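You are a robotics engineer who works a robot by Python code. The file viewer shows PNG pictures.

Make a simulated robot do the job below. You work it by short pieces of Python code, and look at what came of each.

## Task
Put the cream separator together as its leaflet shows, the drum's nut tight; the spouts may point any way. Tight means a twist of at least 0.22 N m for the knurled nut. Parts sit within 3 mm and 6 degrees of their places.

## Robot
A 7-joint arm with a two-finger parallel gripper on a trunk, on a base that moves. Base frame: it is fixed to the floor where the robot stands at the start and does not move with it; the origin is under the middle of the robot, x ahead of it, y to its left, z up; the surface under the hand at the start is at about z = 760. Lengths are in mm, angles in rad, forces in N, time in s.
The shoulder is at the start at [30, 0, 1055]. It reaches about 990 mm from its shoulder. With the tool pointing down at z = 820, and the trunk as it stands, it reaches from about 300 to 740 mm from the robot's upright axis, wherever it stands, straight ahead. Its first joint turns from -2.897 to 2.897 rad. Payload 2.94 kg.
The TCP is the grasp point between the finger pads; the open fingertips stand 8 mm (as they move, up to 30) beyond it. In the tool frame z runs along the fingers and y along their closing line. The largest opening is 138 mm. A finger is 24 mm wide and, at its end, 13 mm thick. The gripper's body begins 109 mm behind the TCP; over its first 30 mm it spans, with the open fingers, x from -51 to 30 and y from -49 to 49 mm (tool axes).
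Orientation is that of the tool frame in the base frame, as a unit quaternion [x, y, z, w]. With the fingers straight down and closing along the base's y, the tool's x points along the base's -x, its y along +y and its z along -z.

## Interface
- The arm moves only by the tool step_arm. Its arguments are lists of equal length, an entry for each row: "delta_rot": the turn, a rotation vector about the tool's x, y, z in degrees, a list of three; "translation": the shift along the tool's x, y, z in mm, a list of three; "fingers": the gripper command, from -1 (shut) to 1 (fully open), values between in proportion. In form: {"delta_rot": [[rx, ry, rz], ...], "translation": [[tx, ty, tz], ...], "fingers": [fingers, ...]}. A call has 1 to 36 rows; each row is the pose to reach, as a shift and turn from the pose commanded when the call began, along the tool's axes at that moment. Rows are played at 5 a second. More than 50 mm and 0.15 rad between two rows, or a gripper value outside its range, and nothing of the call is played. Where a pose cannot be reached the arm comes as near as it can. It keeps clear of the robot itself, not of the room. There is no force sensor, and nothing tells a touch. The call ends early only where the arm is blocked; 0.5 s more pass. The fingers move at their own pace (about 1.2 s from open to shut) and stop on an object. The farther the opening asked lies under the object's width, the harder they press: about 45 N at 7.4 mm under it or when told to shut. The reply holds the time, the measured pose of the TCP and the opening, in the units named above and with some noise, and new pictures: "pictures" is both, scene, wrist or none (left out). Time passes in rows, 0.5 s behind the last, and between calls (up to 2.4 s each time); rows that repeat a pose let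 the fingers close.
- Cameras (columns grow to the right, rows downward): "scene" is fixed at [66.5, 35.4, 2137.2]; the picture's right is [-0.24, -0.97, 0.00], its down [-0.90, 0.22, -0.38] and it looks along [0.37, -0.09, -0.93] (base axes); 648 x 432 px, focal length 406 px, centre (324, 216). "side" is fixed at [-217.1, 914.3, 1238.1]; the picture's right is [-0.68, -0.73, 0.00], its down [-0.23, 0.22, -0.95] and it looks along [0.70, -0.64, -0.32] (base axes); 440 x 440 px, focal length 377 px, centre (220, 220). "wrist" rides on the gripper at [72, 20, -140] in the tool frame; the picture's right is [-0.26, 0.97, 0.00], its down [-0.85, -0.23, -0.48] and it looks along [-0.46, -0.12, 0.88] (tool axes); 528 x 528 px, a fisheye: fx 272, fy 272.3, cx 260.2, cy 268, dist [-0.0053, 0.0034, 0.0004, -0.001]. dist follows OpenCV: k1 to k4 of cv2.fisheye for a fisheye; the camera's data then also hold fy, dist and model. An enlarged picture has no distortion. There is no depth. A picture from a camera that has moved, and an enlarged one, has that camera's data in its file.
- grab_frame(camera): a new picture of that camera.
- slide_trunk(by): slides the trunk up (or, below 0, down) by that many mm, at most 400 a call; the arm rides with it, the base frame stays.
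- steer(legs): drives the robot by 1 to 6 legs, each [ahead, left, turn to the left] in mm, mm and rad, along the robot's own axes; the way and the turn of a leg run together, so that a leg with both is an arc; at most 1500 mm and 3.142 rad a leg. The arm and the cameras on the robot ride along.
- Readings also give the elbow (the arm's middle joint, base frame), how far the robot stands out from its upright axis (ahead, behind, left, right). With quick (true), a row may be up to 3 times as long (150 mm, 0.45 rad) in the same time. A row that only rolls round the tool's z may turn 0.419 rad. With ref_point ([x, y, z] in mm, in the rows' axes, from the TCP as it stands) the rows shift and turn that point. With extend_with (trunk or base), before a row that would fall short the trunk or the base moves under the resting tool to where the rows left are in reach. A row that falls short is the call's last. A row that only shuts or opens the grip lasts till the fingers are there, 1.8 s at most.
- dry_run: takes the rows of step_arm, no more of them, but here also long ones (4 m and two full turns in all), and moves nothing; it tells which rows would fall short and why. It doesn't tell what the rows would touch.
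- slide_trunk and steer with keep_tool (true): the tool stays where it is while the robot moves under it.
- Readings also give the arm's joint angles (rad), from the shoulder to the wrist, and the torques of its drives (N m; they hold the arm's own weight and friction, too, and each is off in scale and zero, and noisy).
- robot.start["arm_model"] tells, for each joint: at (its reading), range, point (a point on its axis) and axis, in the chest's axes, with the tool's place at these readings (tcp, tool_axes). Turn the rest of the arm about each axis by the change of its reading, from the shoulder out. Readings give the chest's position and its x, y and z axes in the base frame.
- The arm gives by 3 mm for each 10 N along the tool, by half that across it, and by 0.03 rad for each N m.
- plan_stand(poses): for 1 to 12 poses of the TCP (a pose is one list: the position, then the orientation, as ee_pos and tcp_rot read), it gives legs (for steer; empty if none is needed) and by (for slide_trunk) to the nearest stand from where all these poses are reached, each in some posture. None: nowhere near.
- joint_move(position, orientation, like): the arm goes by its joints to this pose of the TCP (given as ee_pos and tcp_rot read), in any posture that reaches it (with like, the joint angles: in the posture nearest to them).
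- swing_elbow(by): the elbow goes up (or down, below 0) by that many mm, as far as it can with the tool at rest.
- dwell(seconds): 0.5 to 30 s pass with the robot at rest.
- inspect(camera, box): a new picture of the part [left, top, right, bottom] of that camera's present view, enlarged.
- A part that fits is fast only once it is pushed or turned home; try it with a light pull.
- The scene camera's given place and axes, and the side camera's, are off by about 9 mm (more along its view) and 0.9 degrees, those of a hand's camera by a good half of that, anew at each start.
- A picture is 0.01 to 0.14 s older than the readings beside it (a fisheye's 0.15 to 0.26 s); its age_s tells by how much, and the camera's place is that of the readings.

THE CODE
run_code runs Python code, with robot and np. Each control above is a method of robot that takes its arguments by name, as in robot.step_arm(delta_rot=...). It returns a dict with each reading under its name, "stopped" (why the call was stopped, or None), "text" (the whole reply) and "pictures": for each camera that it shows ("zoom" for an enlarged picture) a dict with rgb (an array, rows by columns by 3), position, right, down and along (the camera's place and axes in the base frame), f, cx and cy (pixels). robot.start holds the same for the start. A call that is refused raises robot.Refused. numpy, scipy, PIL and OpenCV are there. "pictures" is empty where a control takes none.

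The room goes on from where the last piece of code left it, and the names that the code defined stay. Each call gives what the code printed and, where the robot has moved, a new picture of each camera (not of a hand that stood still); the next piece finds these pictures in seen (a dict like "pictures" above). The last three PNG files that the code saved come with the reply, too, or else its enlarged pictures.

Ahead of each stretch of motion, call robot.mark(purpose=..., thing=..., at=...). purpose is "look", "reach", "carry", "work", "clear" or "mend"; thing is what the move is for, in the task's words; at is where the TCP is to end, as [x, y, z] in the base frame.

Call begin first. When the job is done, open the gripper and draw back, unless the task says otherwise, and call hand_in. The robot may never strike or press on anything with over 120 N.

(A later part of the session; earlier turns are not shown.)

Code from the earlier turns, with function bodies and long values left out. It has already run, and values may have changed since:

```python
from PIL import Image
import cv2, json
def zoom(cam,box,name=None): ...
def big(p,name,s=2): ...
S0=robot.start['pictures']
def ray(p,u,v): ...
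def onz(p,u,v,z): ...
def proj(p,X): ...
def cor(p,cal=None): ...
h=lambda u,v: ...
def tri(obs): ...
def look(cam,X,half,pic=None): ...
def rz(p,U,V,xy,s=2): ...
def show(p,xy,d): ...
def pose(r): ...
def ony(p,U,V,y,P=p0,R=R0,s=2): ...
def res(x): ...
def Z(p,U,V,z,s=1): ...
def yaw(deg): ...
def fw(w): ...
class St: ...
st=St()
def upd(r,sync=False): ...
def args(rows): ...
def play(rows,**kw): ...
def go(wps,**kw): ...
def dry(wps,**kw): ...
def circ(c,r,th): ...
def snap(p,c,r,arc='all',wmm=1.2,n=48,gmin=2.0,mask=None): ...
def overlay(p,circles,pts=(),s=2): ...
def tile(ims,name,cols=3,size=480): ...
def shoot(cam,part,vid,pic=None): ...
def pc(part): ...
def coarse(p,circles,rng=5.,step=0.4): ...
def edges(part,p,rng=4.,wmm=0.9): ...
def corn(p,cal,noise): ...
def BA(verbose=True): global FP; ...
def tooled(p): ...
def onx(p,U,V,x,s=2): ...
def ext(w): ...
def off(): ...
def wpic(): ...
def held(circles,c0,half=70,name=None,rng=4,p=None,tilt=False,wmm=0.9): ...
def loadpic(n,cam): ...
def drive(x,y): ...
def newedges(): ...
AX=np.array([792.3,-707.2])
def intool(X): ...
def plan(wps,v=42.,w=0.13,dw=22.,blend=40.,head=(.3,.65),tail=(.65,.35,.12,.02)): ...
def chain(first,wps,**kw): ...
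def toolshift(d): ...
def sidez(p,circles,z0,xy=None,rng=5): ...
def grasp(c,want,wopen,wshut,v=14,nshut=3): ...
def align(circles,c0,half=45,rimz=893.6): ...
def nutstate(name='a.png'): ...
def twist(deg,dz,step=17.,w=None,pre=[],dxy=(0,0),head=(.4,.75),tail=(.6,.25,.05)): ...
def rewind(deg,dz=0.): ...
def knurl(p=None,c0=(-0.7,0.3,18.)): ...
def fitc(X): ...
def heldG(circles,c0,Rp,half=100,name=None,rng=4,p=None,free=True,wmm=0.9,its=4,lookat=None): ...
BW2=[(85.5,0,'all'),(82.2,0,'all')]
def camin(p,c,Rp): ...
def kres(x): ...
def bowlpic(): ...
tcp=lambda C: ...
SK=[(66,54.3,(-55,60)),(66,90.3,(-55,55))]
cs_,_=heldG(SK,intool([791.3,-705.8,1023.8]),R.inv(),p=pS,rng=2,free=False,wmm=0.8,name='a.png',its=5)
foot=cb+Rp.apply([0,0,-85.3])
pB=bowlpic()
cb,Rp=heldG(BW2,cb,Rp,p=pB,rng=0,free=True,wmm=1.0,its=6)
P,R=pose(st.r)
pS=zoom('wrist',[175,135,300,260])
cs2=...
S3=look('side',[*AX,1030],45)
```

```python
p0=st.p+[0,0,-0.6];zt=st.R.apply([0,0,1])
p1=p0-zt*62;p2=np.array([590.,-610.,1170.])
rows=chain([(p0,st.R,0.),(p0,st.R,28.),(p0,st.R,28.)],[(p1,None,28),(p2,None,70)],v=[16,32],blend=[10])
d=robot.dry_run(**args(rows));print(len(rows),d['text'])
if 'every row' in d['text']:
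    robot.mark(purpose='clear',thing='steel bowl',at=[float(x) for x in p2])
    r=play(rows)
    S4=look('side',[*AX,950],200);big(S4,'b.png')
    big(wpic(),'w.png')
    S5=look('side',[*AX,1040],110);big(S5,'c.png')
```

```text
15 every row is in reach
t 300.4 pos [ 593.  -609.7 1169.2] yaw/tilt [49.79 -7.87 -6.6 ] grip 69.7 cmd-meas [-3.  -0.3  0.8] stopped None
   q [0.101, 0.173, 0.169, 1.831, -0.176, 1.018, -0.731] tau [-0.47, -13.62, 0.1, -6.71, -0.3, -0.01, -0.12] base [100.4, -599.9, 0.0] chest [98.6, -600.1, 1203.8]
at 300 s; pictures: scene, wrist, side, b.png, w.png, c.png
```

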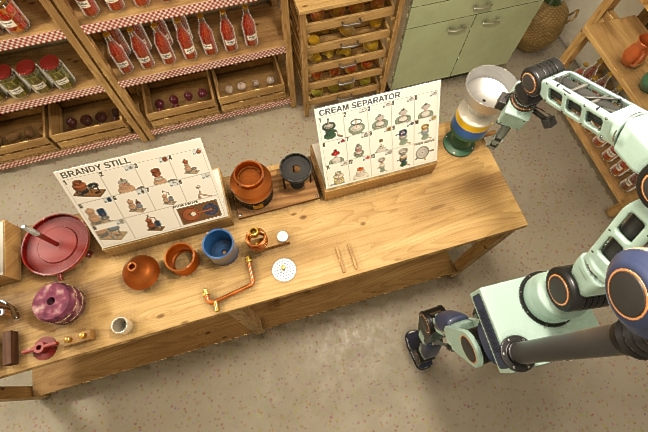

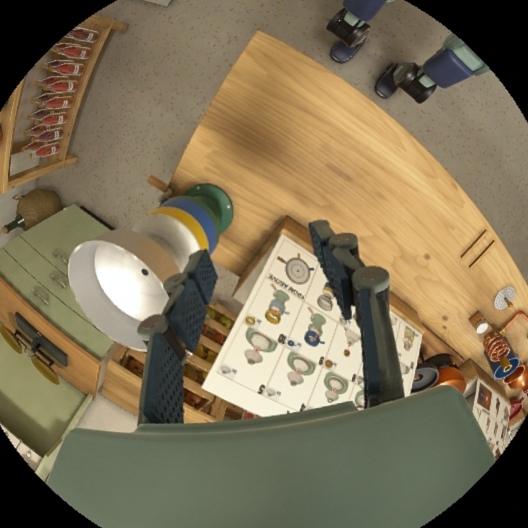

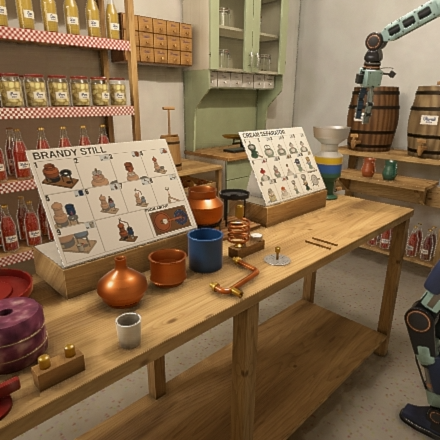

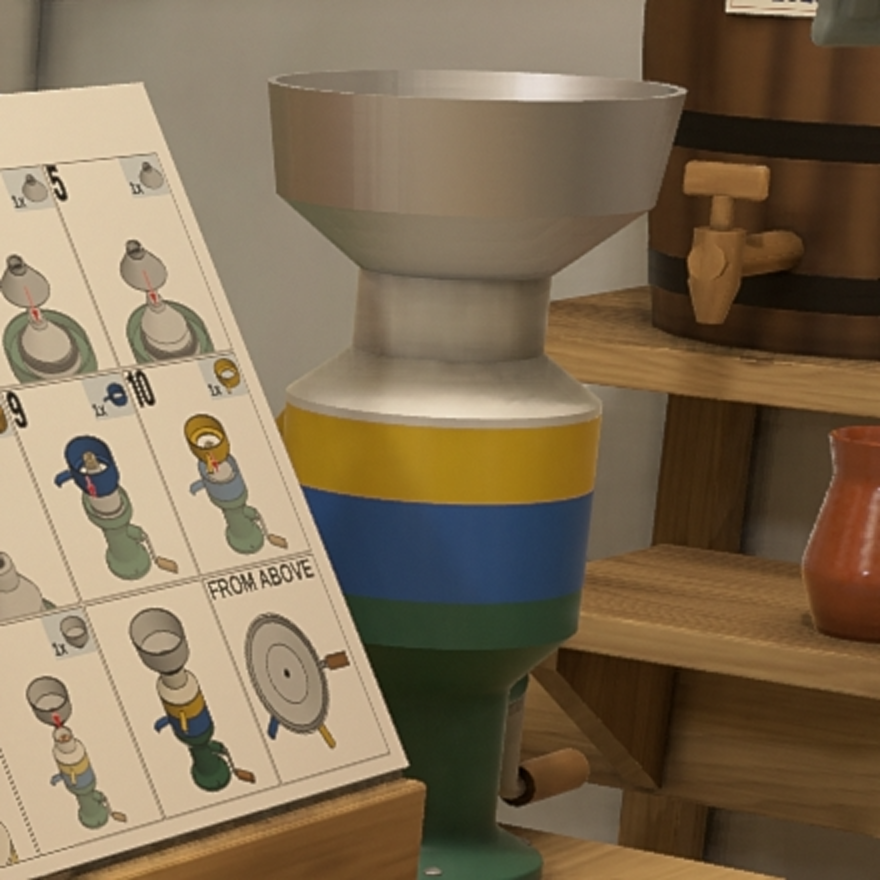

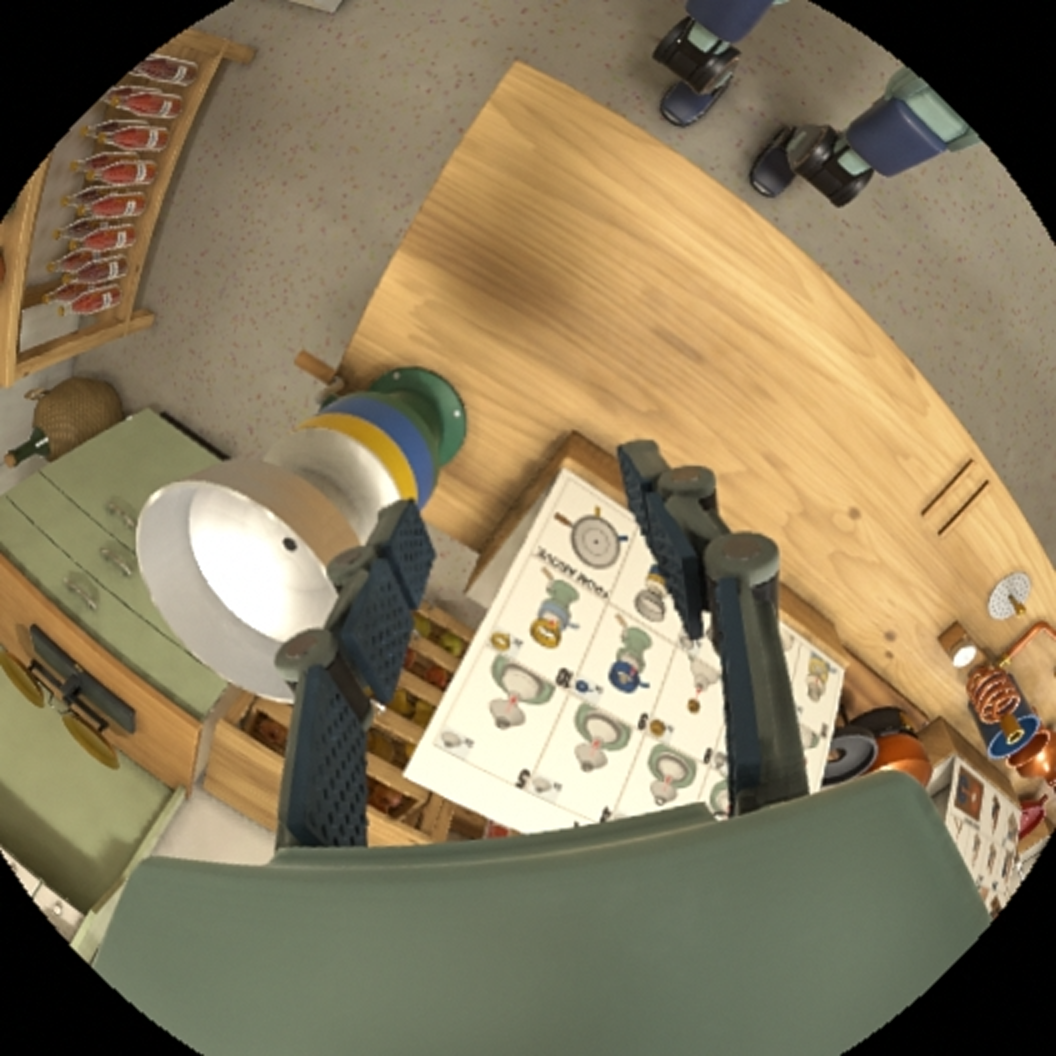

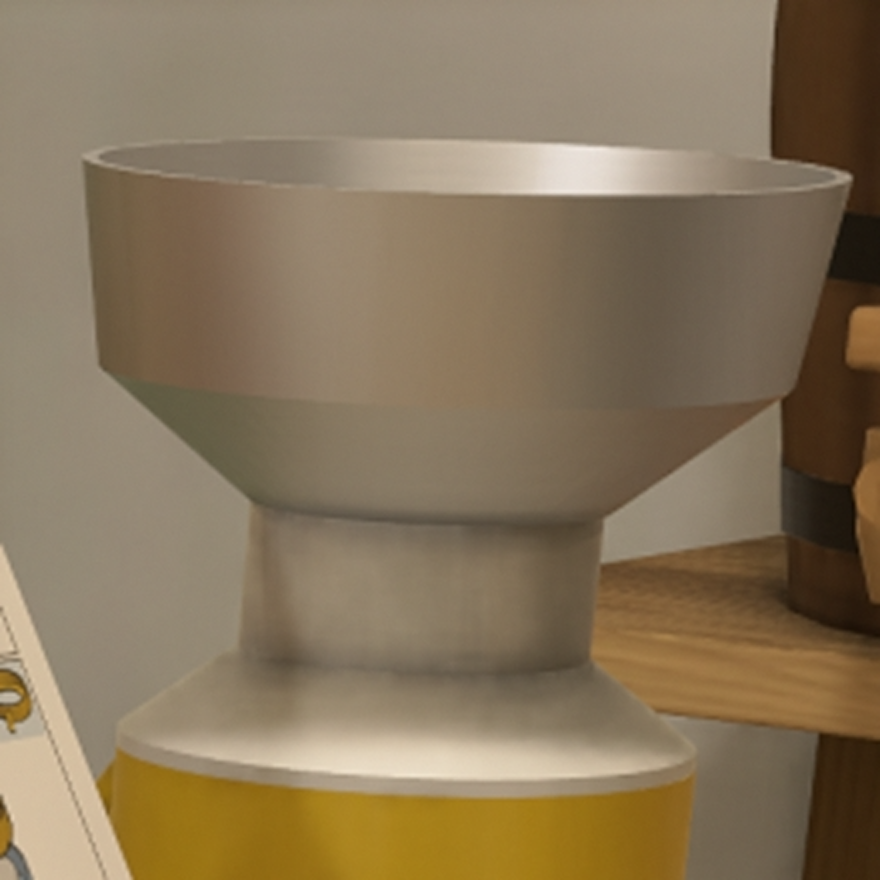

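```python
show(S5,AX,{'rimL':(83,159),'rimR':(853,177),'neckL':(250,510),'neckR':(603,522),'skL':(118,727),'skR':(696,752)})
P,R=pose(st.r)
p=zoom('wrist',[55,175,245,365]);p['cam']='wrist'
a,Ra=heldG([(85.5,0,(-150,40)),(82.2,0,(-150,40))],intool([791,-706.3,1100.5]),R.inv(),p=p,rng=3,free=False,wmm=0.9,name='a.png',its=5)
a2,_=heldG([(85.5,0,(-150,40)),(82.2,0,(-150,40))],a,R.inv(),p=p,rng=0,free=True,wmm=0.8,its=3)
b,_=heldG([(66,58.3,(-85,25)),(66,90.3,(-85,25)),(66,132.6,(-70,25))],intool([791,-706.3,1022]),R.inv(),p=p,rng=3,free=False,wmm=0.8,name='b.png',its=5)
print('bowl rim - mouth',R.apply(a-b))
n=robot.grab_frame(camera='scene')['pictures']['scene']['rgb'];o=S0['scene']['rgb']
Image.fromarray(cv2.resize(np.vstack([o,n]),None,fx=1.6,fy=1.6,interpolation=cv2.INTER_CUBIC)).save('c.png')
```

```text
{'rimL': (-84.9, 1100.6), 'rimR': (85.9, 1101.5), 'neckL': (-40.1, 1021.3), 'neckR': (39.5, 1021.8), 'skL': (-65.9, 969.5), 'skR': (65.6, 970.0)}
in tool [ -53.88 -198.75  105.87] world [ 792.3 -705.4 1100.4] lean x,y deg [ 0. -0.] median px 0.26
in tool [ -53.83 -198.67  105.78] world [ 792.2 -705.4 1100.5] lean x,y deg [ 0.03 -0.01] median px 0.28
in tool [ -53.69 -184.7   180.29] world [ 791.8 -705.2 1024.7] lean x,y deg [-0.  0.] median px 0.22
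bowl rim - mouth [ 0.54826449 -0.21608557 75.73954285]
at 300 s; pictures: a.png, b.png, c.png
```

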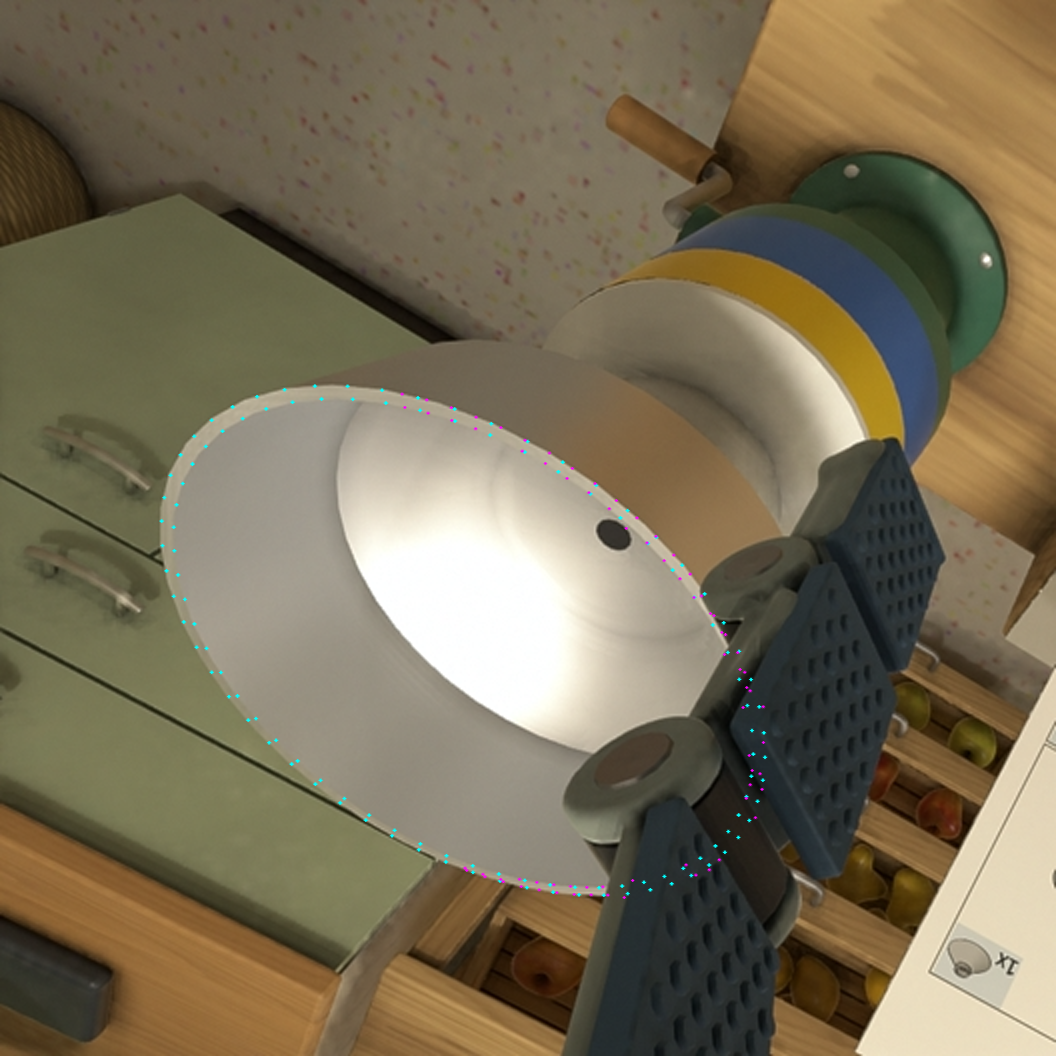

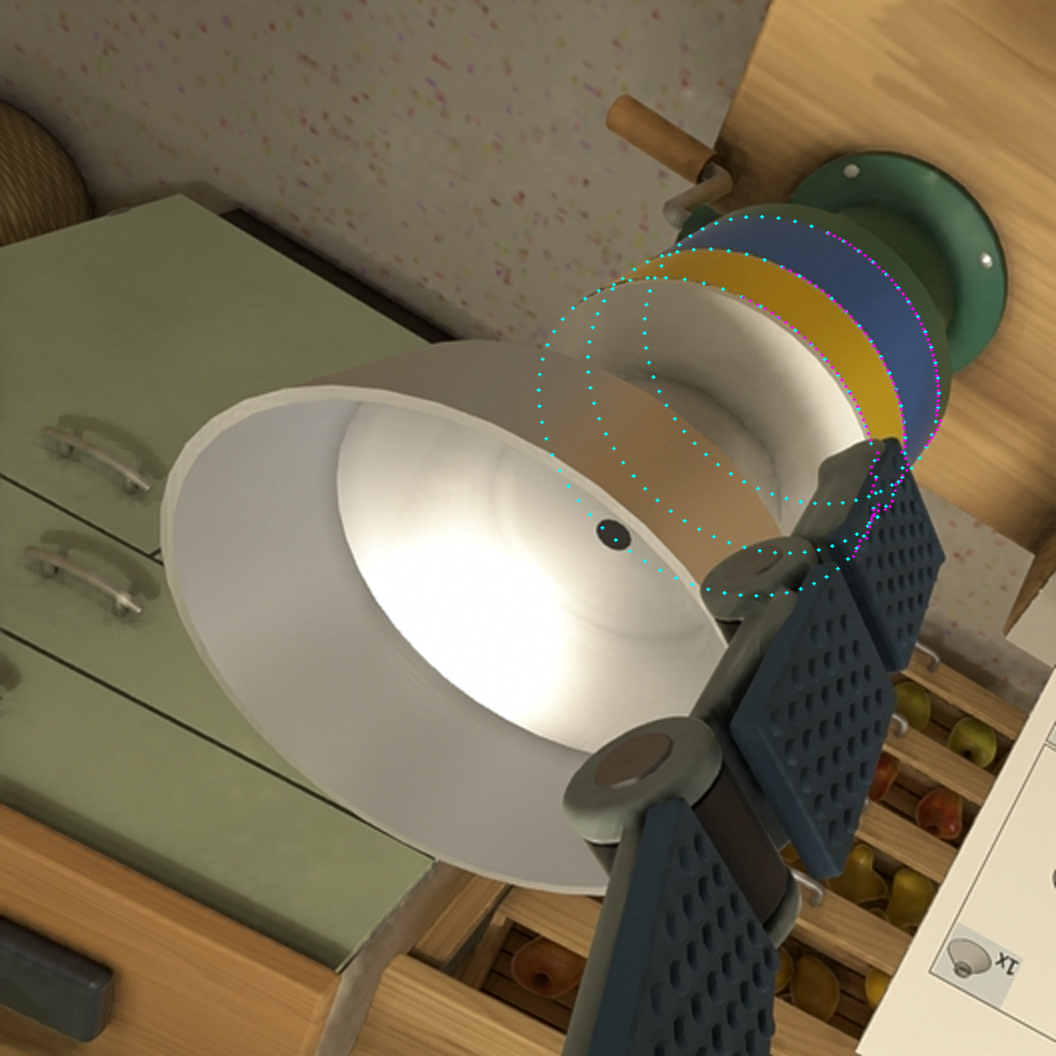

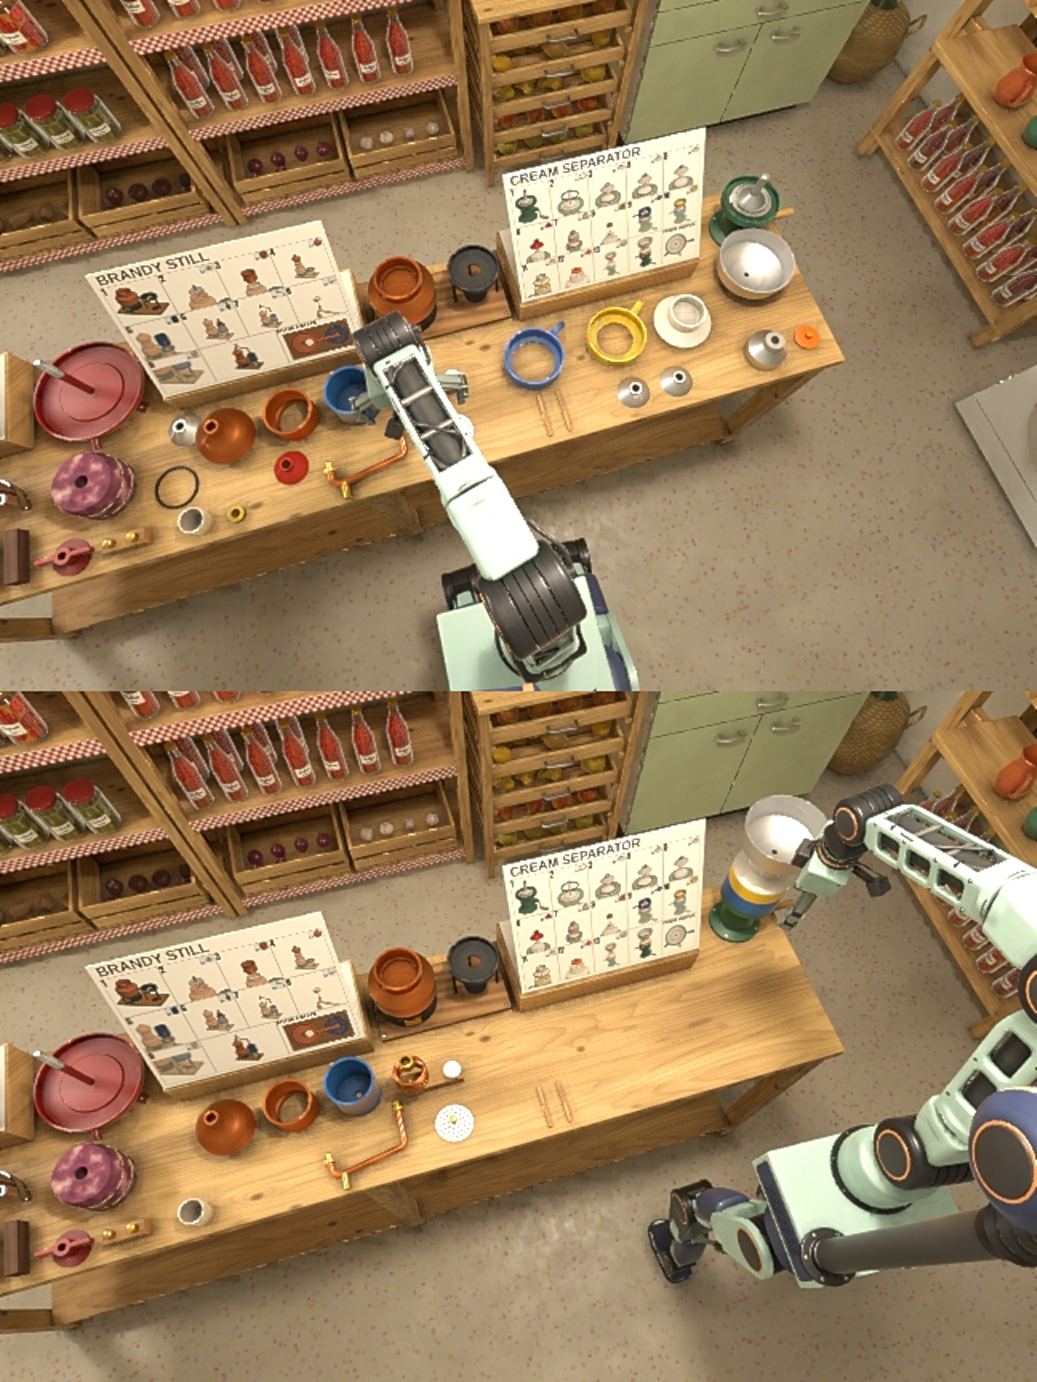

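Request:
hand_in()

```text
Handed in.
```

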